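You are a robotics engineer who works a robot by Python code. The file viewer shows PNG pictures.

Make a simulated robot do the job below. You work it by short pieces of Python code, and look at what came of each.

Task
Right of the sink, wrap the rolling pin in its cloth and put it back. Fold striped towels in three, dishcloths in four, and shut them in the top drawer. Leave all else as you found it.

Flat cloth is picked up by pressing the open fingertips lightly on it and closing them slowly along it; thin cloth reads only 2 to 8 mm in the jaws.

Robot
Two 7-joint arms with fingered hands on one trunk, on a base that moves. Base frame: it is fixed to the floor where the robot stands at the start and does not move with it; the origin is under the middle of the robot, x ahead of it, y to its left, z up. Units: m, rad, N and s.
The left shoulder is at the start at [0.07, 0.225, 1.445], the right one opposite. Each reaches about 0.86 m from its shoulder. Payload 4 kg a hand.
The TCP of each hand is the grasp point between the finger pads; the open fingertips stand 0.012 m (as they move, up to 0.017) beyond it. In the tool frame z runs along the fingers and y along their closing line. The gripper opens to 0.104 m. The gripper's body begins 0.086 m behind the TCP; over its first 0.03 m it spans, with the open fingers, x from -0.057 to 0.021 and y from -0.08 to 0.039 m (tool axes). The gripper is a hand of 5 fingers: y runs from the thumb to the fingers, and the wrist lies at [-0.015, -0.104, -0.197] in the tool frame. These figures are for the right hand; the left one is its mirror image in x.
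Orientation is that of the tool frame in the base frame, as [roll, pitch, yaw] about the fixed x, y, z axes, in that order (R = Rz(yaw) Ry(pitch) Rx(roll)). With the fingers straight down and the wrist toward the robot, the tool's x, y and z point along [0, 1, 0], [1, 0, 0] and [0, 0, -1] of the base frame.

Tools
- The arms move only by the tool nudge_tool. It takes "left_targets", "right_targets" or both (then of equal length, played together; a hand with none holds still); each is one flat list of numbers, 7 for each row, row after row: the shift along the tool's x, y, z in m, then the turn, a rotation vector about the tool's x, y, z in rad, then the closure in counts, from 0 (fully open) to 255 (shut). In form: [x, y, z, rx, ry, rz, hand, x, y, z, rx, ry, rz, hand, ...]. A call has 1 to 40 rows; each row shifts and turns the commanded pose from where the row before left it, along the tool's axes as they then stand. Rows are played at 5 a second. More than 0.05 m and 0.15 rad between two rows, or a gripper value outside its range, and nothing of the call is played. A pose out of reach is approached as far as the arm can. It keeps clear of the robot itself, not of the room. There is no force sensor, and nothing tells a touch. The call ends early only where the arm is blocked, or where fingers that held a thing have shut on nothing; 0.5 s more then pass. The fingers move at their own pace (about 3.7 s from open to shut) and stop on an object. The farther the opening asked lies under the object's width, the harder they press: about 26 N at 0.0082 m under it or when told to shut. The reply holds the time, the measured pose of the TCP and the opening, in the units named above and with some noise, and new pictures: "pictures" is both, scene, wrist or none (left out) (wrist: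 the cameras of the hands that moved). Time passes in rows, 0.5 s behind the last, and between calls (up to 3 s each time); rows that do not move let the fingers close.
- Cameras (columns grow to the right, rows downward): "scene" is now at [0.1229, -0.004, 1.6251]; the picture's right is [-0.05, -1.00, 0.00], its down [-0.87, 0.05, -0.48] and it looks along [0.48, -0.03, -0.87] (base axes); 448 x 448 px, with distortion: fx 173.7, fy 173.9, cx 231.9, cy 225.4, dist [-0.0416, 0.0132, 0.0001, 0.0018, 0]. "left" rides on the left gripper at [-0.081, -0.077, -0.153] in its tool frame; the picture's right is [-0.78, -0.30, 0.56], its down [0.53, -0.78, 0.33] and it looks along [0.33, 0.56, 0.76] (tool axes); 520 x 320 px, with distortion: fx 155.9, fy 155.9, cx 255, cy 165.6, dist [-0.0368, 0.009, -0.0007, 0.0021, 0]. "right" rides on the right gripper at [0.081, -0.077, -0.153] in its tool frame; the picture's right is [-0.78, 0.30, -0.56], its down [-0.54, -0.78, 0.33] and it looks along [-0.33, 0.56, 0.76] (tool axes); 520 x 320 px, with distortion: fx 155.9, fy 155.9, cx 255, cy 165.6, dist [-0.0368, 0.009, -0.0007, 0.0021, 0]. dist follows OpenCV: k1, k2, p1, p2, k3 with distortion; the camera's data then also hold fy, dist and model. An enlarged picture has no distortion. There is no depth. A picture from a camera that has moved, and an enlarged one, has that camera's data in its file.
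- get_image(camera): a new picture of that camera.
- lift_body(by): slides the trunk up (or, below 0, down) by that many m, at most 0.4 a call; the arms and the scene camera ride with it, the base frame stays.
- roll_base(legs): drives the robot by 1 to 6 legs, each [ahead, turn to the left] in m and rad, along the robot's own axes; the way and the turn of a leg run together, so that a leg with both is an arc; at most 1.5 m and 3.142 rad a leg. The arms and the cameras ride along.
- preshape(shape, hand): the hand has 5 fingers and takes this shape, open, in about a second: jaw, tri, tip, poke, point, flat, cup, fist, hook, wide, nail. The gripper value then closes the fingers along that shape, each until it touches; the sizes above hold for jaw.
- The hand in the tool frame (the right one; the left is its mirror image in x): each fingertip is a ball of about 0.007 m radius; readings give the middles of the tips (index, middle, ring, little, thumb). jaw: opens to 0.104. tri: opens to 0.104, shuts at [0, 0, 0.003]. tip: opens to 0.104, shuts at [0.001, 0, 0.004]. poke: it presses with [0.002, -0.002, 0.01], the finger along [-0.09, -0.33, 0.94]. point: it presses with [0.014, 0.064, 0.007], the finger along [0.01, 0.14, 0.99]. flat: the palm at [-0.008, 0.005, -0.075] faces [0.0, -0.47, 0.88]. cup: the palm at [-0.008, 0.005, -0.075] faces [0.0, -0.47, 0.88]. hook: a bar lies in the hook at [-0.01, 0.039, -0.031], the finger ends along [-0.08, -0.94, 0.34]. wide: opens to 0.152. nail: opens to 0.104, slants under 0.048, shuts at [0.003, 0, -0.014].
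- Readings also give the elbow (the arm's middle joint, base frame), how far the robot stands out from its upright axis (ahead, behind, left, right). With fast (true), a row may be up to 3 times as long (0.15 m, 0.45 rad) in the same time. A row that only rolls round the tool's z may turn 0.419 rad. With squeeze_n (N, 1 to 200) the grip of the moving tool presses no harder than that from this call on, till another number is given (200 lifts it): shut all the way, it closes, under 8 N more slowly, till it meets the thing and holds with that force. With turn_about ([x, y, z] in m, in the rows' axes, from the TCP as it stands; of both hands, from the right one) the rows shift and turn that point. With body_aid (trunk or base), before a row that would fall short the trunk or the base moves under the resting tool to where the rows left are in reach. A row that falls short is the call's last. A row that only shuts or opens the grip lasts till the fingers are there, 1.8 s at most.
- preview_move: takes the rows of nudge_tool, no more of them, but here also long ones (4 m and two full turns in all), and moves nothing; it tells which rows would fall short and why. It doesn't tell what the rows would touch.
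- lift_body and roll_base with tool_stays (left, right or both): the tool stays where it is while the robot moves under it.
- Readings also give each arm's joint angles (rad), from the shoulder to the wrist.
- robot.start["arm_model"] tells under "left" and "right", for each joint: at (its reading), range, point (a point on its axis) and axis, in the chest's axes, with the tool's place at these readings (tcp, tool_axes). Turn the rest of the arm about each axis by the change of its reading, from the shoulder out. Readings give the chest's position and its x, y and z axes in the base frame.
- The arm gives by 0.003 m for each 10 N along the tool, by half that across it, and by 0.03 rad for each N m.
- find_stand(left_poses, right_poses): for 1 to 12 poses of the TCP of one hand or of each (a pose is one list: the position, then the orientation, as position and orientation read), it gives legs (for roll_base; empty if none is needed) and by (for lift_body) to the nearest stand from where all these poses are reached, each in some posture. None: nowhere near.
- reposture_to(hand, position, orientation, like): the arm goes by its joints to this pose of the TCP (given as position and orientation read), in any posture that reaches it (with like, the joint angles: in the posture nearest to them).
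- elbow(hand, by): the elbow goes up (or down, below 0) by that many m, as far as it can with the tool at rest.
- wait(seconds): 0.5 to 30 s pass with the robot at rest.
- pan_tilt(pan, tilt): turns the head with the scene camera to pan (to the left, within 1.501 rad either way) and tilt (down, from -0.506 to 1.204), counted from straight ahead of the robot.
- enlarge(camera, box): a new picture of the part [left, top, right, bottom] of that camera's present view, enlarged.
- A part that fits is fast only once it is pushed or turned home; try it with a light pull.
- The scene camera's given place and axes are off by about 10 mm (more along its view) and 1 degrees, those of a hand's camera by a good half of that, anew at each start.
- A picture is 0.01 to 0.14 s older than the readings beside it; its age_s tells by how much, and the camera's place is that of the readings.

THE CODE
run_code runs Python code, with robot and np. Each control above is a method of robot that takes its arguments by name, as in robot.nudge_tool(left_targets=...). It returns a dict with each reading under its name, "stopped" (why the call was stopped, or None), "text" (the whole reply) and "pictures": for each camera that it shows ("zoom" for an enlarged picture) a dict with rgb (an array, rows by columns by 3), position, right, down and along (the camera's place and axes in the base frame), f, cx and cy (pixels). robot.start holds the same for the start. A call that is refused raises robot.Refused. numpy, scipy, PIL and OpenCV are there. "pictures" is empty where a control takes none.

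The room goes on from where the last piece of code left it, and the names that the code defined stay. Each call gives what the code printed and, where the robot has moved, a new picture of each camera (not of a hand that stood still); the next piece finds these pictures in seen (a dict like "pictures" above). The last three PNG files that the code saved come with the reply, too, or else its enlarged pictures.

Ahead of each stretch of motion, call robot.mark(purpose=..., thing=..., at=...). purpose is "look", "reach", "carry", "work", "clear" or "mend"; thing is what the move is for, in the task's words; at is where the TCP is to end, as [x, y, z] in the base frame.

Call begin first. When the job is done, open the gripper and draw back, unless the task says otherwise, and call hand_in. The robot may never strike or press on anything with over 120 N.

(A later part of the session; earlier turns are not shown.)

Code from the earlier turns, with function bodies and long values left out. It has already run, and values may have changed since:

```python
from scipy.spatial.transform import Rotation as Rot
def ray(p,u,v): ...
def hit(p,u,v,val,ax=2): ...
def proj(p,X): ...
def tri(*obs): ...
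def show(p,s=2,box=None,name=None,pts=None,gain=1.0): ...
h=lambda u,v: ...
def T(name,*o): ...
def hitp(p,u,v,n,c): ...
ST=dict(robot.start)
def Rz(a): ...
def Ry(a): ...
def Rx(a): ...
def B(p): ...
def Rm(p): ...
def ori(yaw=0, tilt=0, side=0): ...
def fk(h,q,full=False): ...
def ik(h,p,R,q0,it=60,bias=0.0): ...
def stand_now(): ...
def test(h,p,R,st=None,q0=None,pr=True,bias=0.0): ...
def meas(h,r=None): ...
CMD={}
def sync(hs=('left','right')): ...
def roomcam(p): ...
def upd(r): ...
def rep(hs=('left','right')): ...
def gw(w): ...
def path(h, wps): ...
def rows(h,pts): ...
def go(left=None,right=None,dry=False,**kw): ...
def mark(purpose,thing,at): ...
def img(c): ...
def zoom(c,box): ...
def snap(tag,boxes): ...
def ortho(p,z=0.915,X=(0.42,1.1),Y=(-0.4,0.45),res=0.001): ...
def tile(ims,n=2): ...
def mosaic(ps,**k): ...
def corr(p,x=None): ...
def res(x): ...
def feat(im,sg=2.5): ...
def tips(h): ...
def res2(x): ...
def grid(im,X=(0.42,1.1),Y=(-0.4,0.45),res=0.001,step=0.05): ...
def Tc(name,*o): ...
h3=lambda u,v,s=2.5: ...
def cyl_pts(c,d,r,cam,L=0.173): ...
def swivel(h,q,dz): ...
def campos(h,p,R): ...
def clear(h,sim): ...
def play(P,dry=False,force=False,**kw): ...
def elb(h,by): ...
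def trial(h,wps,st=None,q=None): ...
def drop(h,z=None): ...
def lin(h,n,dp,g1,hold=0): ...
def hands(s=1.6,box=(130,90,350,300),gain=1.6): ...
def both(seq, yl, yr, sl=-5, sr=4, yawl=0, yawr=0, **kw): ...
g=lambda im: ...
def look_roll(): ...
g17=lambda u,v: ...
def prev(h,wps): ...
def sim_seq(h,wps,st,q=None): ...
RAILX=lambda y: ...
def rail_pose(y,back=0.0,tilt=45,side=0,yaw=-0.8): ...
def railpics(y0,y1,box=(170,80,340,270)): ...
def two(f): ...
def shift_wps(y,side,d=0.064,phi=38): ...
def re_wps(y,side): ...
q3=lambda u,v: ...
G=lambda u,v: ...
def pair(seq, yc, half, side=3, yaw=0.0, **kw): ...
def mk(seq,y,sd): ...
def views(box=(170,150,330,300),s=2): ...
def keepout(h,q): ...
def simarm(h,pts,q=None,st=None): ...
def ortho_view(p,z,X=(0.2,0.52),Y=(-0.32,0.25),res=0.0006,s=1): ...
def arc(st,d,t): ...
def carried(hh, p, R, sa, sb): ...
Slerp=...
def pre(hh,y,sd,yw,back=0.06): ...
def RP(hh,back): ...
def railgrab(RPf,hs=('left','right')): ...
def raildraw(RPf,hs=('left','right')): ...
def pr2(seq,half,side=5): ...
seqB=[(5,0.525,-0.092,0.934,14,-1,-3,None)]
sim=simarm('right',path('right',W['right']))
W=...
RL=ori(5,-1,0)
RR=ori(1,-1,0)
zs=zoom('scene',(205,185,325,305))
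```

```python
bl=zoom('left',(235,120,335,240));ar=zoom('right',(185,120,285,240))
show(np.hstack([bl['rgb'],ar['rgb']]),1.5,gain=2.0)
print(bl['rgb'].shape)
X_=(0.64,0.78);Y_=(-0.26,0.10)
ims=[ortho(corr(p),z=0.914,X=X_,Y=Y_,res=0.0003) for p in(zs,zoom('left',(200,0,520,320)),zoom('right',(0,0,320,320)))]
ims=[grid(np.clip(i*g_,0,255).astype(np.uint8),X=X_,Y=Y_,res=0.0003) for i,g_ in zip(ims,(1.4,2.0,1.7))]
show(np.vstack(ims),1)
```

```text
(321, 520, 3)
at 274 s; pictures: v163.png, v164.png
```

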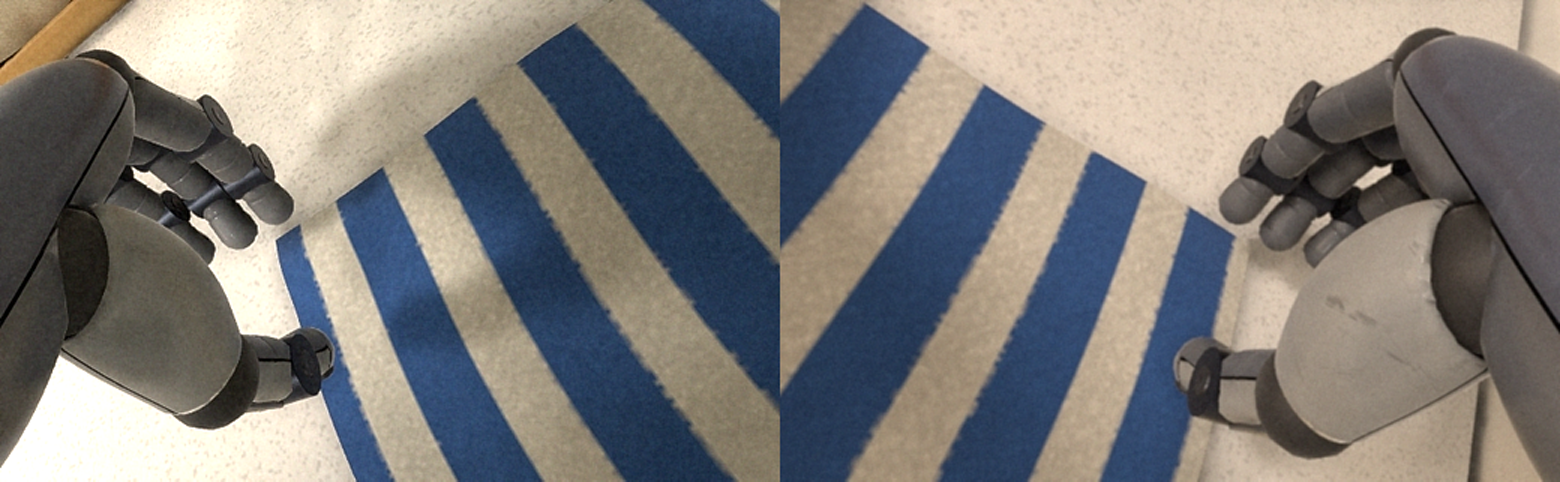

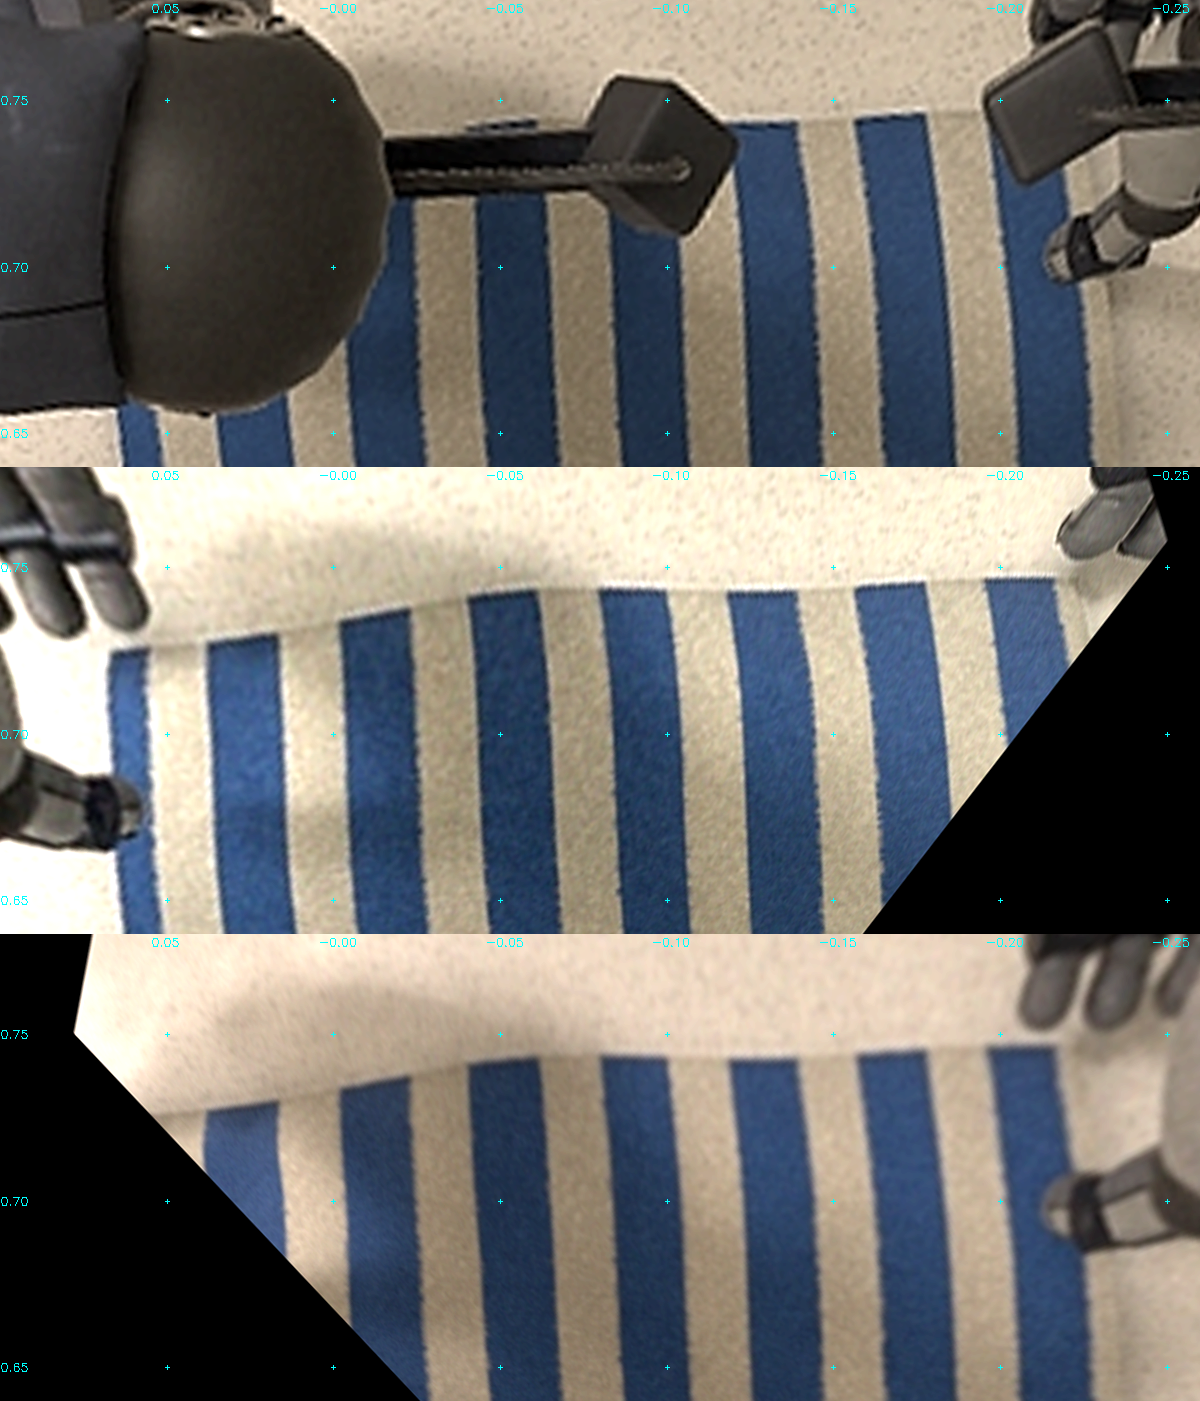

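```python
def flatpinch(T_,w0=0.038,shift=0.0,down=4):
    # T_: {hand:(TCP at the press, R)}; closes in steps while the TCP slides by `shift` along the tool's y
    P={}
    ws=list(np.arange(w0-0.004,0.007,-0.004))+[0.004,0.0]
    for hh,(p1,R) in T_.items():
        p0,R0=CMD[hh];p1=np.array(p1,float);d=R[:,1]*[1,1,0];d/=np.linalg.norm(d)
        sl=Slerp([0,1],Rot.from_matrix([R0,R]))
        pts=[]
        for i in range(down):
            k=np.sin((i+1)/down*np.pi/2);kk=min(1,k*1.3)
            pts.append((p0+(p1-p0)*np.array([kk,kk,k]),sl(kk).as_matrix(),gw(w0)))
        pts.append((p1,R,gw(w0)))
        for i,w in enumerate(ws): pts.append((p1+d*shift*min(1,(i+1)/(len(ws)-2)),R,255.0 if w==0 else gw(w)))
        pts+=[pts[-1]]
        P[hh]=pts
    play(P,squeeze_n=6)
mark('reach','blue striped towel: pinch the hem corners',[0.712,-0.078,0.9225])
flatpinch({'left':([0.6945,0.053,0.9225],RL),'right':([0.7155,-0.208,0.9222],RR)},0.038,0.007)
for hh in('left','right'): print(ST[hh+'_fingertips'])
bl=zoom('left',(215,120,335,240));ar=zoom('right',(185,120,305,240))
show(np.hstack([bl['rgb'],ar['rgb']]),1.5,gain=2.0)
```

```text
left p [0.7007 0.0537 0.9231] dp(mm) [-0.8  0.1  0.6] dR [-0.004 -0.004 -0.   ] w 0.0136 elb [0.532 0.348 1.217] q [ 0.81  0.13 -1.6   1.33  0.19 -1.3   1.66]
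right p [ 0.7222 -0.2075  0.9232] dp(mm) [-0.3  0.4  1. ] dR [-0.004 -0.004 -0.002] w 0.0186 elb [ 0.311 -0.223  1.141] q [ 0.15  0.37 -0.15  1.47  0.38 -0.94  0.01]
[[-0.0058, 0.0112, 0.003], [0.0109, 0.0128, 0.0024], [0.028, 0.0083, 0.0009], [0.0421, 0.0111, -0.0118], [-0.001, -0.0072, 0.0015]]
[[0.0056, 0.0153, 0.0026], [-0.0113, 0.016, 0.0028], [-0.0266, 0.013, 0.0002], [-0.0423, 0.0147, -0.0119], [0.0014, -0.0111, 0.0021]]
at 277 s; pictures: scene, right, left, v165.png
```

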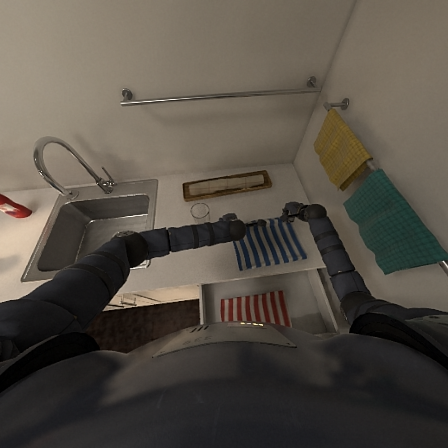

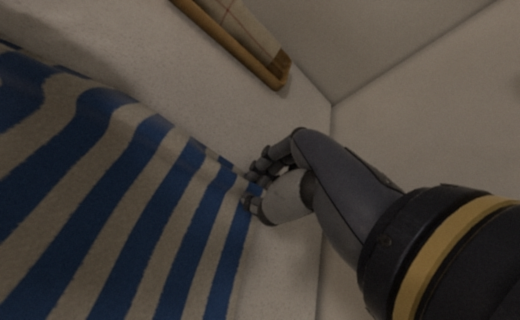

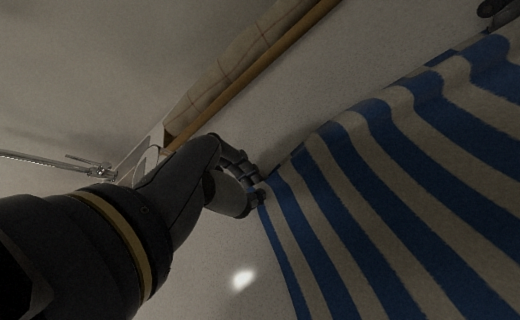

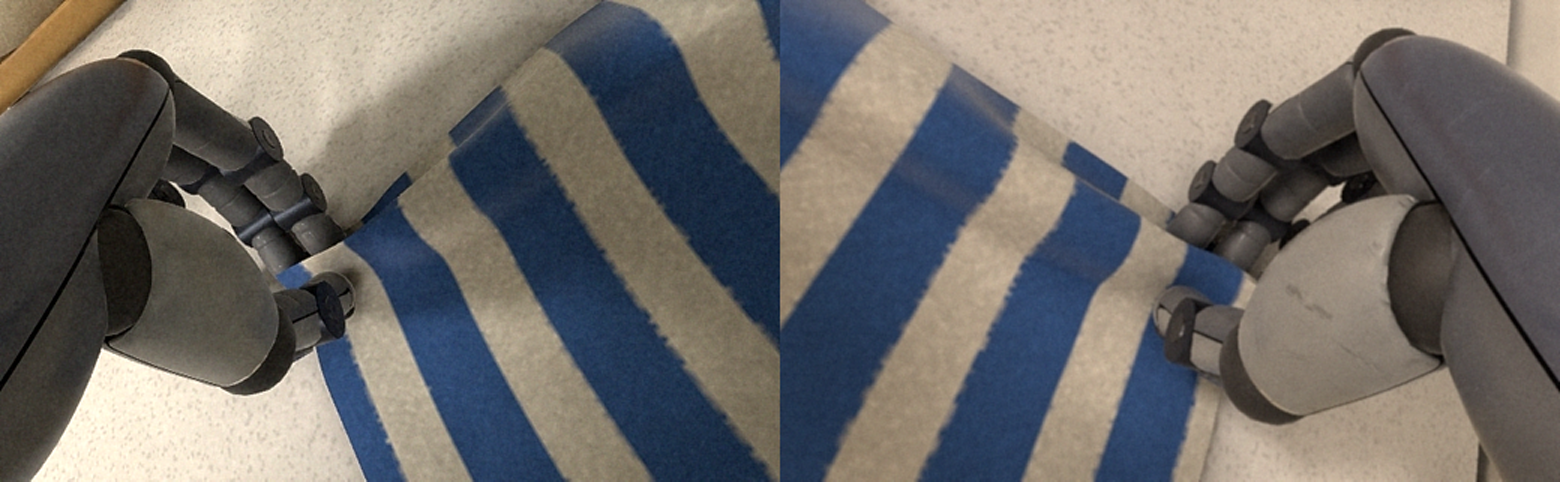

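```python
r=upd(robot.wait(seconds=0.5));rep()
for hh in('left','right'): print(ST[hh+'_fingertips'])
bl=zoom('left',(215,120,335,240));ar=zoom('right',(185,120,305,240))
show(np.hstack([bl['rgb'],ar['rgb']]),1.5,gain=2.0)
```

```text
left p [0.7013 0.0535 0.9235] dp(mm) [-0.2 -0.1  1. ] dR [-0.004 -0.004 -0.   ] w 0.0096 elb [0.532 0.348 1.217] q [ 0.82  0.12 -1.6   1.33  0.19 -1.3   1.66]
right p [ 0.7221 -0.2076  0.9233] dp(mm) [-0.4  0.3  1.1] dR [-0.003 -0.005 -0.001] w 0.0164 elb [ 0.311 -0.223  1.141] q [ 0.15  0.37 -0.15  1.47  0.38 -0.94  0.01]
[[-0.0058, 0.0112, 0.003], [0.0113, 0.012, 0.003], [0.0287, 0.0076, -0.0004], [0.0426, 0.0097, -0.012], [-0.0011, -0.0078, 0.002]]
[[0.0052, 0.0136, 0.003], [-0.0107, 0.014, 0.0027], [-0.0266, 0.0099, -0.0003], [-0.0422, 0.0116, -0.0127], [-0.0006, -0.0117, 0.0006]]
at 278 s; pictures: scene, left, v166.png
```

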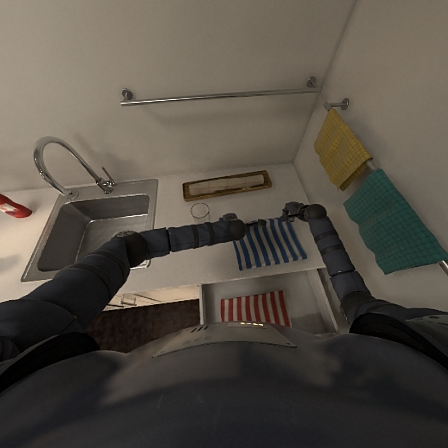

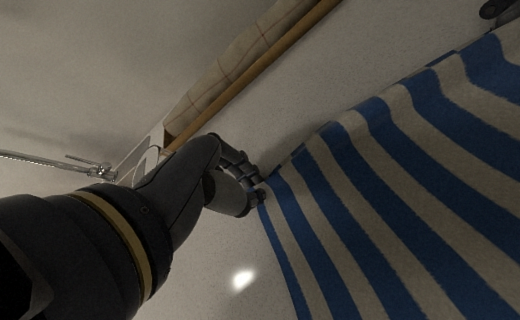

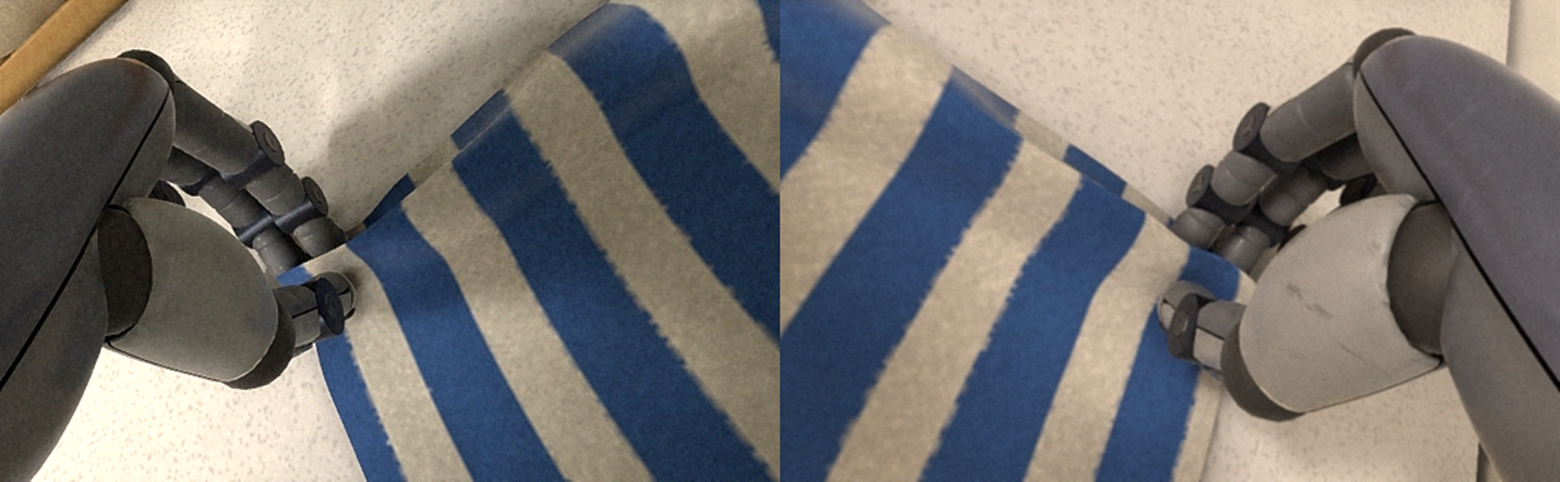

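```python
P={}
for hh in('left','right'):
    p,R=CMD[hh];gs=[255.]*8 if hh=='left' else [gw(0.012),gw(0.008),gw(0.004),255.,255.,255.,255.,255.]
    P[hh]=[(p+[0,0,dz],R,g_) for dz,g_ in zip((0.0005,0.001,0.0015,0.002,0.0025,0.003,0.004,0.006),gs)]
mark('carry','blue striped towel: lift by the hem',[0.712,-0.078,0.93])
play(P,squeeze_n=6)
for hh in('left','right'): print(ST[hh+'_fingertips'])
bl=zoom('left',(215,120,335,240));ar=zoom('right',(185,120,305,240))
show(np.hstack([bl['rgb'],ar['rgb']]),1.5,gain=2.0)
```

```text
left p [0.7013 0.0534 0.9283] dp(mm) [-0.2 -0.2 -0.2] dR [-0.004 -0.004 -0.   ] w 0.0081 elb [0.536 0.35  1.222] q [ 0.83  0.13 -1.61  1.34  0.21 -1.31  1.68]
right p [ 0.7224 -0.208   0.9277] dp(mm) [-0.1 -0.1 -0.5] dR [-0.003 -0.004 -0.002] w 0.0077 elb [ 0.311 -0.224  1.142] q [ 0.14  0.37 -0.15  1.48  0.38 -0.95  0.01]
[[-0.0059, 0.0103, 0.0035], [0.0112, 0.0113, 0.0025], [0.0278, 0.0057, 0.0007], [0.0435, 0.0083, -0.0114], [-0.0002, -0.0066, 0.0021]]
[[0.005, 0.01, 0.0031], [-0.0113, 0.0104, 0.0035], [-0.0273, 0.0055, -0.0006], [-0.0422, 0.0078, -0.012], [0.0007, -0.0058, 0.0016]]
at 280 s; pictures: scene, right, left, v167.png
```

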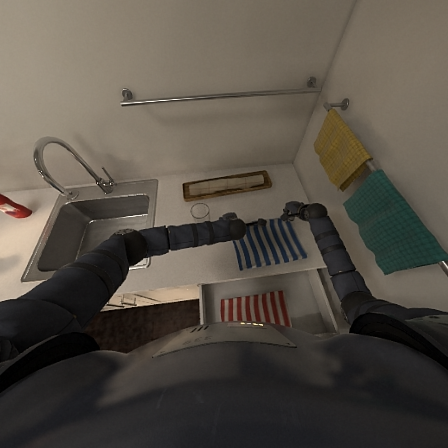

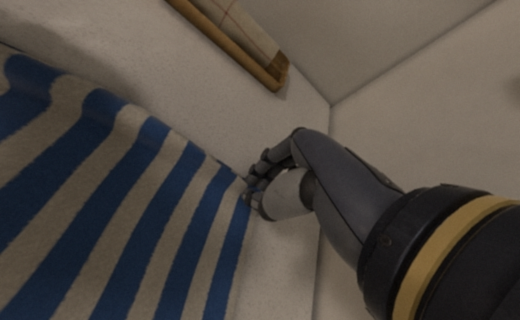

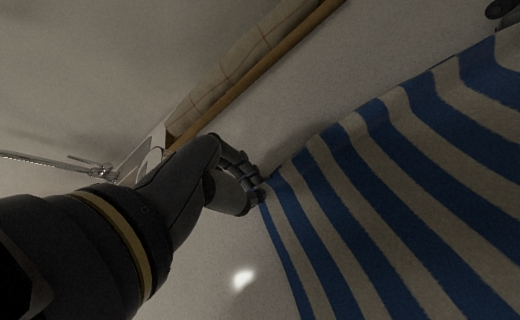

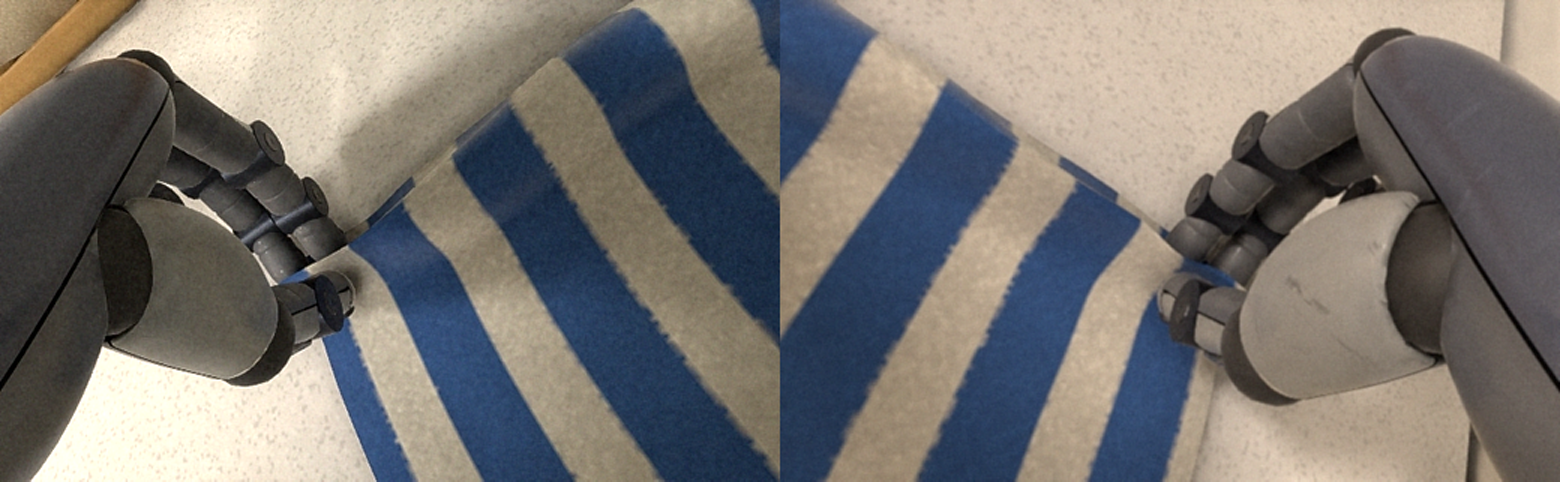

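```python
mark('carry','blue striped towel: lift by the hem',[0.70,-0.075,1.01])
go(left=[(7,[0.698,0.057,1.01],ori(2,-1,-1),None)],right=[(7,[0.703,-0.205,1.01],ori(-2,-1,1),None)],squeeze_n=6)
zs,b,a=views((205,170,345,310),1.2)
```

```text
right wall 0.067 rail 0.003 ikerr 0.000 end elbow [ 0.2978 -0.2369  1.1456] q [ 0.11  0.41 -0.08  1.78  0.38 -1.21  0.13] min|q6| 0.97
Traceback (most recent call last):
  File "code136", line 3, in <module>
    go(left=[(7,[0.698,0.057,1.01],ori(2,-1,-1),None)],right=[(7,[0.703,-0.205,1.01],ori(-2,-1,1),None)],squeeze_n=6)
    ~~^^^^^^^^^^^^^^^^^^^^^^^^^^^^^^^^^^^^^^^^^^^^^^^^^^^^^^^^^^^^^^^^^^^^^^^^^^^^^^^^^^^^^^^^^^^^^^^^^^^^^^^^^^^^^^^
  File "code21", line 27, in play
    if bad and not(dry or force): raise RuntimeError('clearance')
                                  ^^^^^^^^^^^^^^^^^^^^^^^^^^^^^^^
RuntimeError: clearance
at 280 s; pictures: none, as the robot has not moved
```

```python
def liftW(tl=(0,4,8,10),X=(0.705,0.715,0.73,0.74)):
    L=[(6,[X[0]-0.005,0.075,1.0],ori(0,tl[0],-1),None),(6,[X[1],0.115,1.12],ori(-2,tl[1],-3),None),(7,[X[2],0.15,1.27],ori(-3,tl[2],-3),None),(7,[X[3],0.16,1.40],ori(-4,tl[3],-3),None)]
    R=[(6,[X[0]+0.003,-0.187,1.0],ori(-7,tl[0],1),None),(6,[X[1]-0.004,-0.149,1.12],ori(-12,tl[1],2),None),(7,[X[2]-0.012,-0.116,1.27],ori(-13,tl[2],3),None),(7,[X[3]-0.02,-0.106,1.40],ori(-13,tl[3],3),None)]
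    return dict(left=L,right=R)
for tl in((0,4,8,10),(0,0,0,0),(3,12,20,25)):
    W=liftW(tl);go(dry=True,**W)
    sim=simarm('right',path('right',W['right']))
    for s in sim[::4]+sim[-1:]: print(s[3].round(3),s[2][3].round(3),s[2][5].round(3),np.round(clear('right',[s]),3),s[0].round(2))
```

```text
left wall 0.380 rail 0.308 ikerr 0.000 end elbow [0.5955 0.4766 1.4447] q [ 1.54  0.54 -1.09  2.03  0.92 -1.79  1.27] min|q6| 1.31
right wall -0.001 rail -0.068 ikerr 0.005 end elbow [ 0.5015 -0.3046  1.3554] q [ 1.18  0.62 -0.6   2.11  0.73 -2.01  0.96] min|q6| 0.96
cam gap 0.09546921348035659
left rows 26 step 0.025 turn 0.020
right rows 26 step 0.025 turn 0.032
every row is in reach
[ 0.721 -0.207  0.931] [ 0.31  -0.224  1.142] [ 0.621 -0.223  1.13 ] [0.08  0.014 0.   ] [ 0.14  0.37 -0.14  1.5   0.37 -0.96  0.02]
[ 0.709 -0.192  0.984] [ 0.297 -0.213  1.136] [ 0.604 -0.199  1.182] [0.091 0.028 0.   ] [ 0.1   0.34 -0.1   1.72  0.25 -1.14  0.18]
[ 0.709 -0.169  1.056] [ 0.31  -0.201  1.134] [ 0.597 -0.169  1.249] [0.103 0.038 0.   ] [ 0.13  0.3  -0.1   1.93  0.16 -1.36  0.3 ]
[ 0.712 -0.143  1.141] [ 0.348 -0.19   1.14 ] [ 0.59  -0.14   1.328] [0.114 0.045 0.   ] [ 0.25  0.25 -0.13  2.09  0.11 -1.6   0.36]
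[ 0.716 -0.123  1.228] [ 0.409 -0.181  1.163] [ 0.586 -0.118  1.41 ] [0.123 0.048 0.   ] [ 0.45  0.21 -0.17  2.18  0.09 -1.84  0.38]
[ 0.719 -0.112  1.316] [ 0.473 -0.239  1.236] [ 0.583 -0.107  1.494] [ 0.065 -0.011  0.005] [ 0.77  0.39 -0.33  2.18  0.33 -2.01  0.64]
[ 0.72  -0.106  1.395] [ 0.5   -0.303  1.35 ] [ 0.581 -0.1    1.57 ] [ 0.001 -0.052  0.   ] [ 1.16  0.61 -0.59  2.12  0.71 -2.01  0.95]
[ 0.72  -0.106  1.4  ] [ 0.502 -0.305  1.355] [ 0.581 -0.1    1.575] [-0.001 -0.046  0.   ] [ 1.18  0.62 -0.6   2.11  0.73 -2.01  0.96]
left wall 0.380 rail 0.308 ikerr 0.000 end elbow [0.6002 0.4649 1.4516] q [ 1.56  0.5  -1.07  1.89  1.07 -1.83  1.21] min|q6| 1.31
right wall -0.008 rail -0.071 ikerr 0.002 end elbow [ 0.505  -0.3121  1.3891] q [ 1.31  0.65 -0.7   1.97  0.94 -2.01  1.02] min|q6| 0.96
cam gap 0.09545892554571517
left rows 26 step 0.025 turn 0.021
right rows 26 step 0.025 turn 0.032
every row is in reach
[ 0.721 -0.207  0.931] [ 0.31  -0.224  1.142] [ 0.62  -0.223  1.13 ] [0.08  0.014 0.   ] [ 0.14  0.37 -0.14  1.5   0.37 -0.96  0.02]
[ 0.709 -0.192  0.984] [ 0.297 -0.213  1.136] [ 0.604 -0.199  1.181] [0.091 0.028 0.   ] [ 0.1   0.34 -0.1   1.73  0.25 -1.14  0.18]
[ 0.709 -0.169  1.056] [ 0.317 -0.202  1.135] [ 0.602 -0.17   1.252] [0.102 0.036 0.   ] [ 0.15  0.3  -0.1   1.91  0.18 -1.39  0.29]
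[ 0.712 -0.143  1.141] [ 0.365 -0.192  1.146] [ 0.605 -0.143  1.337] [0.112 0.041 0.   ] [ 0.31  0.26 -0.13  2.05  0.15 -1.68  0.36]
[ 0.716 -0.123  1.228] [ 0.432 -0.184  1.177] [ 0.609 -0.123  1.425] [0.12  0.044 0.   ] [ 0.54  0.22 -0.17  2.1   0.16 -1.95  0.4 ]
[ 0.719 -0.112  1.316] [ 0.482 -0.287  1.29 ] [ 0.611 -0.113  1.512] [ 0.017 -0.059  0.   ] [ 0.94  0.56 -0.5   2.07  0.65 -2.01  0.86]
[ 0.72  -0.106  1.395] [ 0.504 -0.312  1.384] [ 0.613 -0.107  1.591] [-0.008 -0.017  0.   ] [ 1.29  0.65 -0.7   1.98  0.93 -2.01  1.01]
[ 0.72  -0.106  1.4  ] [ 0.505 -0.312  1.389] [ 0.613 -0.107  1.596] [-0.008 -0.012  0.   ] [ 1.31  0.65 -0.7   1.97  0.94 -2.01  1.02]
left wall 0.380 rail 0.308 ikerr 0.000 end elbow [0.5891 0.4902 1.4321] q [ 1.5   0.59 -1.17  2.21  0.63 -1.75  1.35] min|q6| 1.32
right wall 0.080 rail 0.014 ikerr 0.006 end elbow [ 0.5012 -0.1991  1.2454] q [ 0.84  0.25 -0.27  2.3   0.1  -2.01  0.47] min|q6| 0.96
cam gap 0.09546053515758854
left rows 26 step 0.025 turn 0.031
right rows 26 step 0.025 turn 0.035
every row is in reach
[ 0.721 -0.207  0.931] [ 0.31  -0.224  1.142] [ 0.62  -0.223  1.13 ] [0.08  0.014 0.   ] [ 0.14  0.37 -0.14  1.5   0.37 -0.96  0.02]
[ 0.709 -0.192  0.984] [ 0.289 -0.211  1.134] [ 0.596 -0.198  1.177] [0.093 0.033 0.   ] [ 0.07  0.33 -0.09  1.74  0.24 -1.1   0.18]
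[ 0.709 -0.169  1.056] [ 0.29  -0.195  1.129] [ 0.579 -0.166  1.238] [0.109 0.049 0.   ] [ 0.07  0.28 -0.09  1.96  0.12 -1.24  0.29]
[ 0.712 -0.143  1.141] [ 0.314 -0.181  1.129] [ 0.563 -0.134  1.308] [0.123 0.058 0.   ] [ 0.14  0.23 -0.12  2.16  0.02 -1.41  0.35]
[ 0.716 -0.123  1.228] [ 0.369 -0.18   1.144] [ 0.555 -0.111  1.383] [0.124 0.054 0.   ] [ 0.31  0.22 -0.18  2.28 -0.01 -1.62  0.38]
[ 0.719 -0.112  1.316] [ 0.438 -0.185  1.182] [ 0.548 -0.098  1.459] [0.119 0.043 0.   ] [ 0.56  0.22 -0.22  2.32  0.01 -1.84  0.41]
[ 0.72  -0.106  1.395] [ 0.499 -0.187  1.237] [ 0.542 -0.091  1.529] [0.117 0.041 0.004] [ 0.82  0.22 -0.25  2.3   0.06 -2.01  0.42]
[ 0.72  -0.106  1.4  ] [ 0.501 -0.199  1.245] [ 0.541 -0.091  1.534] [0.105 0.029 0.006] [ 0.84  0.25 -0.27  2.3   0.1  -2.01  0.47]
at 280 s; pictures: scene
```

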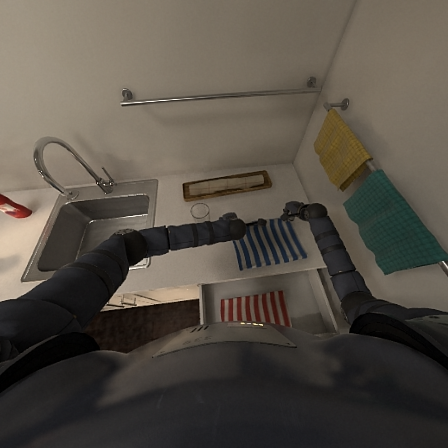

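```python
L=[(6,[0.70,0.072,1.0],ori(0,3,-1),None),(6,[0.705,0.104,1.12],ori(-2,13,-3),None),(7,[0.712,0.122,1.26],ori(-3,25,-3),None),(7,[0.715,0.127,1.375],ori(-4,36,-3),None)]
R=[(6,[0.708,-0.19,1.0],ori(-8,3,1),None),(6,[0.703,-0.16,1.12],ori(-13,13,2),None),(7,[0.70,-0.143,1.26],ori(-15,25,3),None),(7,[0.695,-0.138,1.375],ori(-15,36,3),None)]
W=dict(left=L,right=R);go(dry=True,**W)
sims={hh:simarm(hh,path(hh,W[hh])) for hh in W}
for s in sims['right'][::4]+sims['right'][-1:]: print(s[3].round(3),s[2][3].round(3),s[2][5].round(3),np.round(clear('right',[s]),3),s[0].round(2))
sF=tuple(float(v) for v in stand_now());sR=arc(sF,-0.248,0.07);print(np.round(sR,3))
def simZ(seq,yc,half,start,st,yaw=(-0.7,-0.7)):
    keep=dict(CMD)
    for hh,sg,yw in(('left',1,yaw[0]),('right',-1,yaw[1])):
        CMD[hh]=start[hh][:2]
        wp=[(n,[X+sg*0.012*half,yc+sg*half,Z],ori(yw,t,-3*sg),None) for n,X,Z,t in seq]
        sim=simarm(hh,path(hh,wp),q=start[hh][2],st=st)
        print(hh,np.round(clear(hh,sim),3))
        k=-1
        for w in seq:
            k+=w[0];s=sim[k];print('   ',s[3].round(3),'elb',s[2][3].round(3),'err %.3f'%s[1],s[0].round(2))
    CMD.update(keep)
start={hh:(*carried(hh,sims[hh][-1][3],sims[hh][-1][4],sF,sR),sims[hh][-1][0]) for hh in W}
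print({hh:start[hh][0].round(3) for hh in W})
simZ([(8,0.44,1.25,10),(9,0.285,1.09,-10),(9,0.445,0.94,8),(10,0.293,0.812,-18)],0.005,0.133,start,sR)
```

```text
left wall 0.380 rail 0.308 ikerr 0.000 end elbow [0.6003 0.4575 1.4034] q [ 1.42  0.48 -1.32  2.33  0.27 -1.85  1.46] min|q6| 1.32
right wall 0.080 rail 0.014 ikerr 0.000 end elbow [ 0.4321 -0.1862  1.1778] q [ 0.54  0.22 -0.14  2.5  -0.06 -1.77  0.33] min|q6| 0.96
cam gap 0.09309031135472168
left rows 26 step 0.022 turn 0.036
right rows 26 step 0.022 turn 0.038
every row is in reach
[ 0.722 -0.207  0.931] [ 0.31  -0.224  1.142] [ 0.62  -0.223  1.13 ] [0.08  0.014 0.   ] [ 0.14  0.37 -0.14  1.5   0.37 -0.96  0.02]
[ 0.71  -0.194  0.984] [ 0.29  -0.21   1.134] [ 0.597 -0.199  1.177] [0.094 0.033 0.   ] [ 0.07  0.33 -0.09  1.74  0.23 -1.1   0.19]
[ 0.705 -0.175  1.056] [ 0.285 -0.196  1.129] [ 0.575 -0.17   1.238] [0.108 0.049 0.   ] [ 0.05  0.28 -0.07  1.98  0.11 -1.24  0.3 ]
[ 0.702 -0.157  1.14 ] [ 0.298 -0.186  1.127] [ 0.55  -0.144  1.304] [0.118 0.056 0.   ] [ 0.09  0.25 -0.08  2.19  0.02 -1.38  0.35]
[ 0.701 -0.146  1.222] [ 0.333 -0.182  1.133] [ 0.531 -0.127  1.366] [0.122 0.055 0.   ] [ 0.2   0.23 -0.11  2.34 -0.03 -1.52  0.36]
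[ 0.698 -0.141  1.301] [ 0.38  -0.182  1.149] [ 0.512 -0.117  1.422] [0.122 0.05  0.   ] [ 0.35  0.22 -0.13  2.44 -0.06 -1.66  0.35]
[ 0.695 -0.138  1.371] [ 0.429 -0.186  1.176] [ 0.496 -0.111  1.47 ] [0.118 0.042 0.   ] [ 0.53  0.22 -0.14  2.5  -0.06 -1.77  0.33]
[ 0.695 -0.138  1.375] [ 0.432 -0.186  1.178] [ 0.496 -0.111  1.472] [0.118 0.042 0.   ] [ 0.54  0.22 -0.14  2.5  -0.06 -1.77  0.33]
[-0.044  0.139 -0.01   1.444]
{'left': array([0.466, 0.174, 1.375]), 'right': array([ 0.465, -0.092,  1.375])}
left [0.476 0.401 0.   ]
    [0.442 0.138 1.25 ] elb [0.327 0.465 1.346] err 0.000 [ 1.24  0.38 -1.32  2.15  0.52 -1.81  1.49]
    [0.287 0.138 1.09 ] elb [0.275 0.465 1.249] err 0.000 [ 0.9   0.38 -1.54  2.26  0.45 -1.82  1.71]
    [0.447 0.138 0.94 ] elb [0.261 0.451 1.227] err 0.000 [ 0.82  0.34 -1.7   1.59 -0.01 -1.21  1.72]
    [0.295 0.138 0.812] elb [0.217 0.432 1.182] err 0.000 [ 0.63  0.28 -1.76  1.42  0.27 -1.06  1.66]
right [0.122 0.094 0.   ]
    [ 0.438 -0.128  1.25 ] elb [ 0.151 -0.182  1.155] err 0.000 [ 0.35  0.28  0.11  2.35  0.36 -1.87  0.17]
    [ 0.283 -0.128  1.09 ] elb [-0.045 -0.166  1.131] err 0.000 [-0.28  0.23  0.19  2.48  0.34 -1.74  0.11]
    [ 0.443 -0.128  0.94 ] elb [ 0.002 -0.156  1.122] err 0.000 [-0.13  0.21  0.    1.76  0.23 -0.84  0.05]
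    [ 0.291 -0.128  0.812] elb [-0.042 -0.158  1.129] err 0.000 [-0.27  0.22 -0.04  1.59  0.24 -0.98  0.06]
at 280 s; pictures: scene
```

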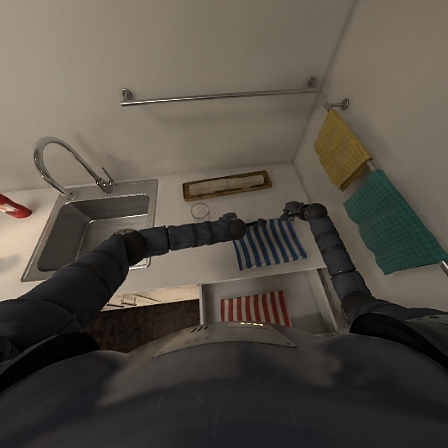

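```python
mark('carry','blue striped towel: lift by the hem',[0.704,-0.06,1.0])
go(left=L[:1],right=R[:1],squeeze_n=6)
zs,b,a=views((205,170,345,310),1.2)
```

```text
left p [0.7002 0.0721 0.9995] dp(mm) [ 0.2  0.1 -0.5] dR [ 0.003 -0.003  0.002] w 0.0081 elb [0.552 0.393 1.246] q [ 0.92  0.27 -1.6   1.65  0.21 -1.42  1.63]
right p [ 0.7077 -0.1902  0.9994] dp(mm) [-0.3 -0.2 -0.6] dR [-0.    -0.     0.002] w 0.0062 elb [ 0.287 -0.203  1.13 ] q [ 0.06  0.3  -0.07  1.8   0.2  -1.14  0.21]
at 282 s; pictures: scene, right, left, v168.png, v169.png
```

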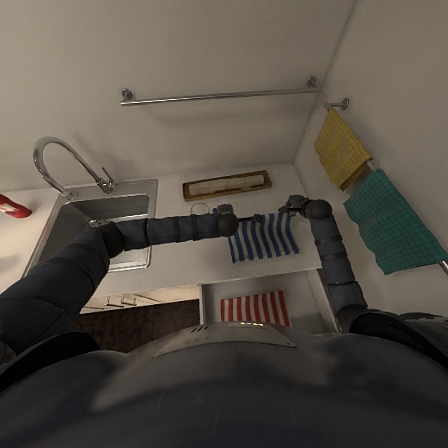

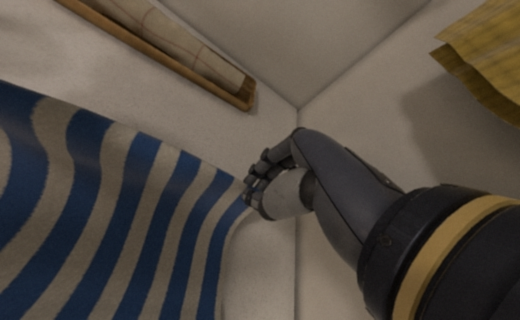

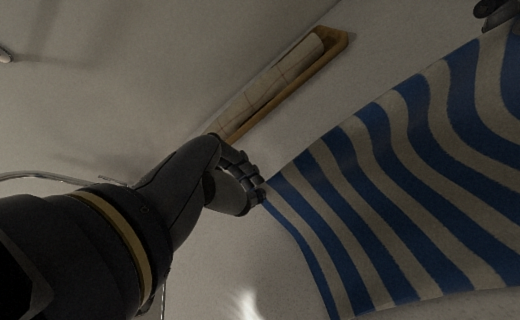

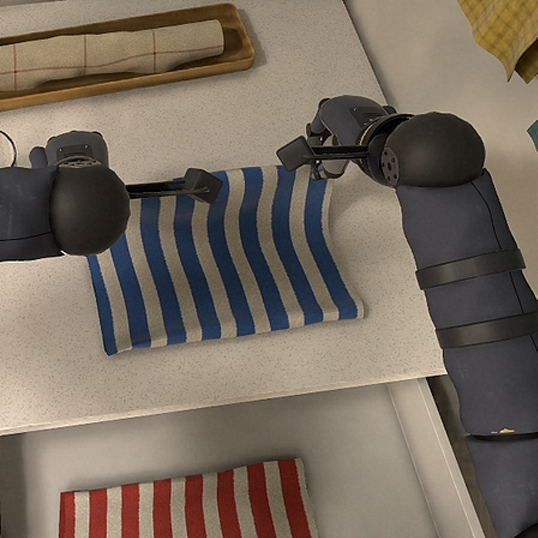

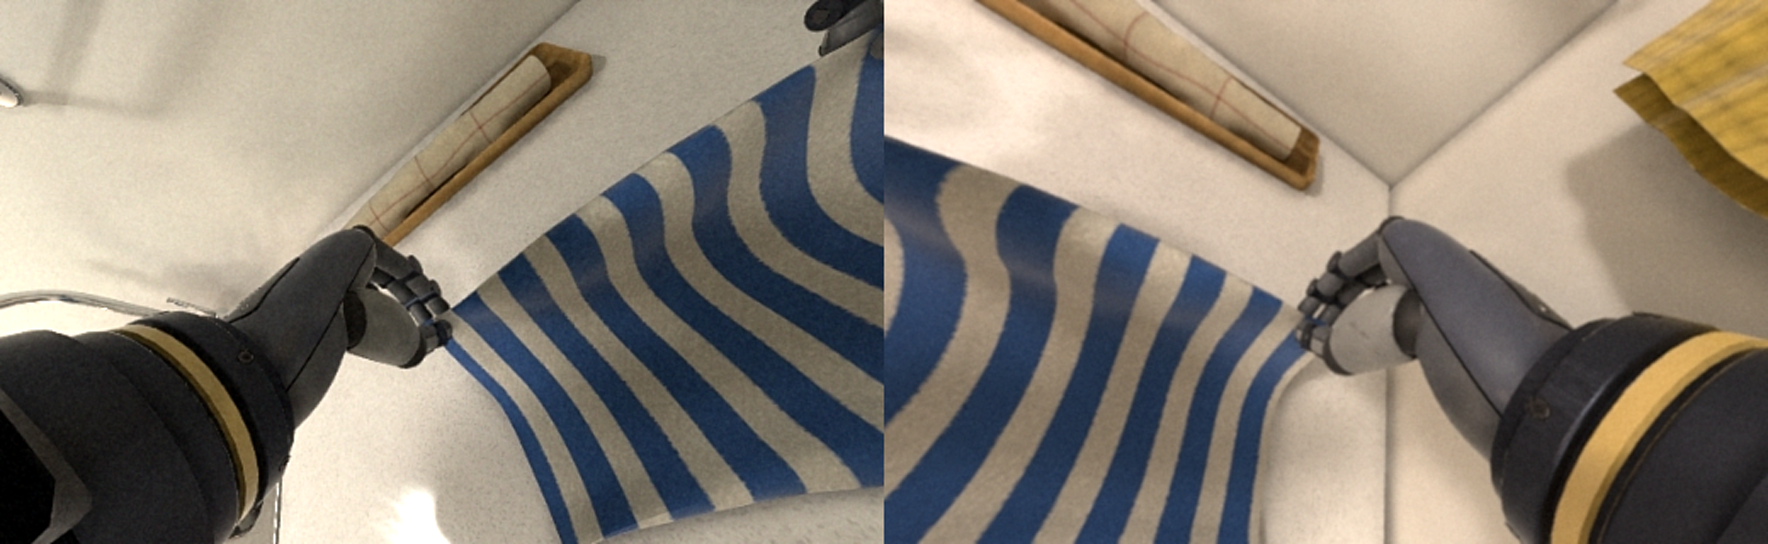

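```python
for u,v in((108,355),(364,317)): print(hit(corr(zs),u/1.2,v/1.2,0.918).round(3))
z2=zoom('scene',(275,205,315,262));z3=zoom('scene',(212,222,252,270))
show(np.hstack([z3['rgb'],z2['rgb']]),1.6,gain=1.7)
bl=zoom('left',(240,160,380,320));ar=zoom('right',(160,160,300,320))
show(np.hstack([bl['rgb'],ar['rgb']]),1.6,gain=2.0)
```

```text
[0.549 0.073 0.918]
[ 0.552 -0.221  0.918]
at 282 s; pictures: v170.png, v171.png
```

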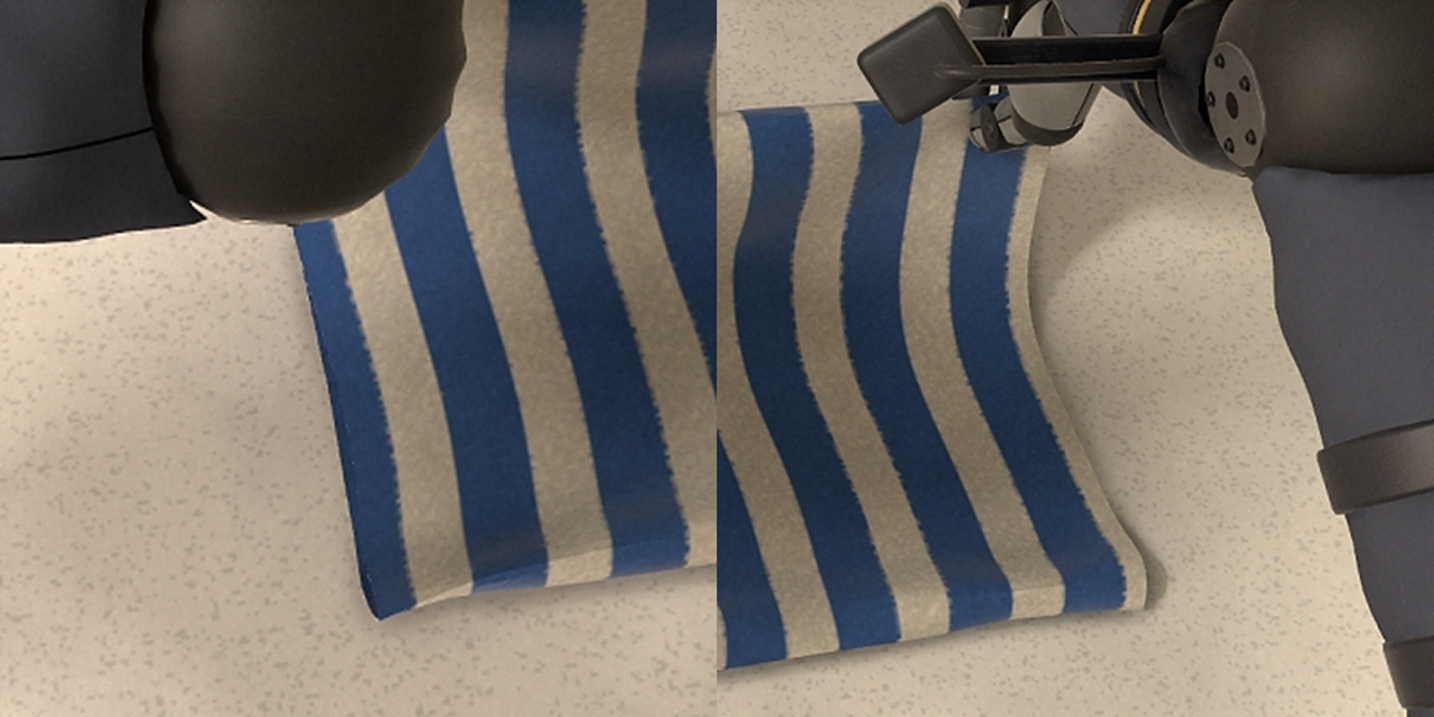

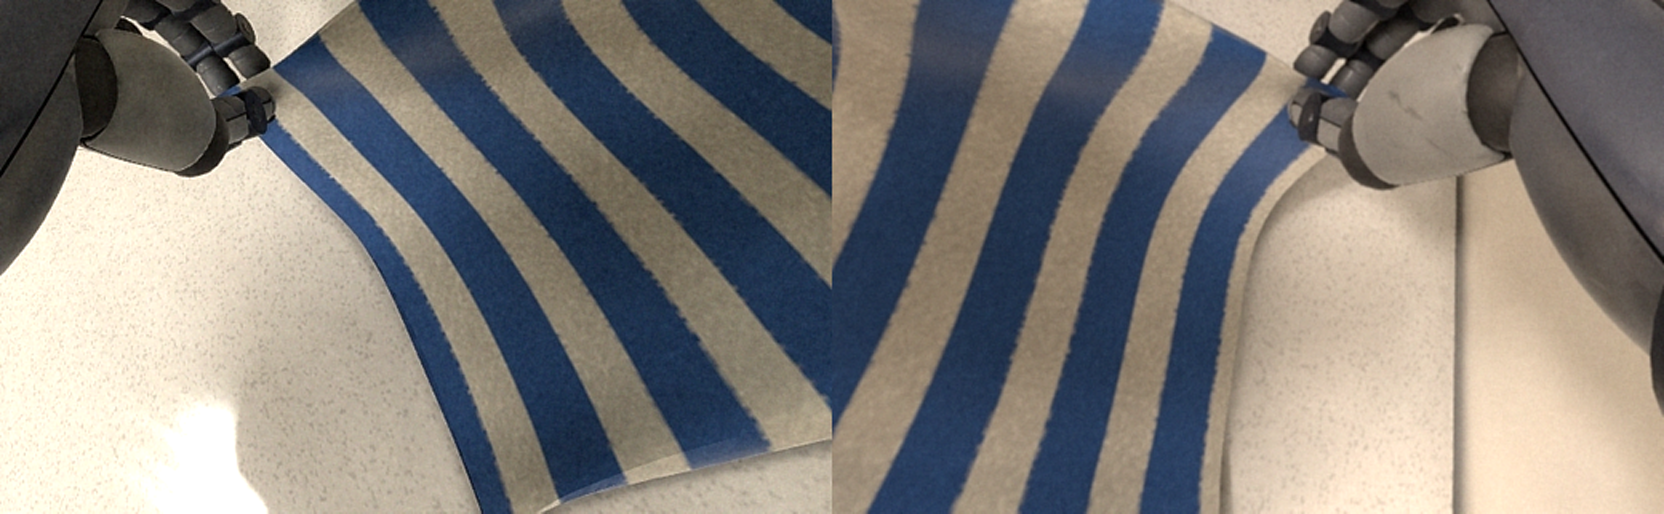

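```python
L=[(8,[0.655,0.095,1.10],ori(-1,6,-3),None)];R=[(8,[0.655,-0.168,1.10],ori(-12,6,2),None)]
go(left=L,right=R,dry=True)
mark('carry','blue striped towel: lift by the hem',[0.655,-0.036,1.10])
go(left=L,right=R,squeeze_n=6)
zs,b,a=views((205,150,345,290),1.2)
```

```text
left wall 0.409 rail 0.335 ikerr 0.000 end elbow [0.5615 0.4314 1.2726] q [ 0.99  0.39 -1.55  2.06  0.25 -1.67  1.65] min|q6| 1.43
right wall 0.102 rail 0.043 ikerr 0.000 end elbow [ 0.2631 -0.1974  1.1274] q [-0.02  0.29 -0.02  2.22  0.13 -1.44  0.32] min|q6| 1.15
cam gap 0.09651320671531202
left rows 8 step 0.021 turn 0.012
right rows 8 step 0.021 turn 0.016
every row is in reach
left p [0.6552 0.0951 1.0998] dp(mm) [ 0.2  0.1 -0.2] dR [-0.002  0.     0.005] w 0.0081 elb [0.56  0.432 1.272] q [ 0.98  0.39 -1.54  2.06  0.24 -1.68  1.65]
right p [ 0.6553 -0.1683  1.1001] dp(mm) [ 0.3 -0.3  0.1] dR [ 0.003 -0.002 -0.001] w 0.0062 elb [ 0.262 -0.197  1.128] q [-0.02  0.29 -0.02  2.22  0.14 -1.43  0.32]
at 285 s; pictures: scene, right, left, v172.png, v173.png
```

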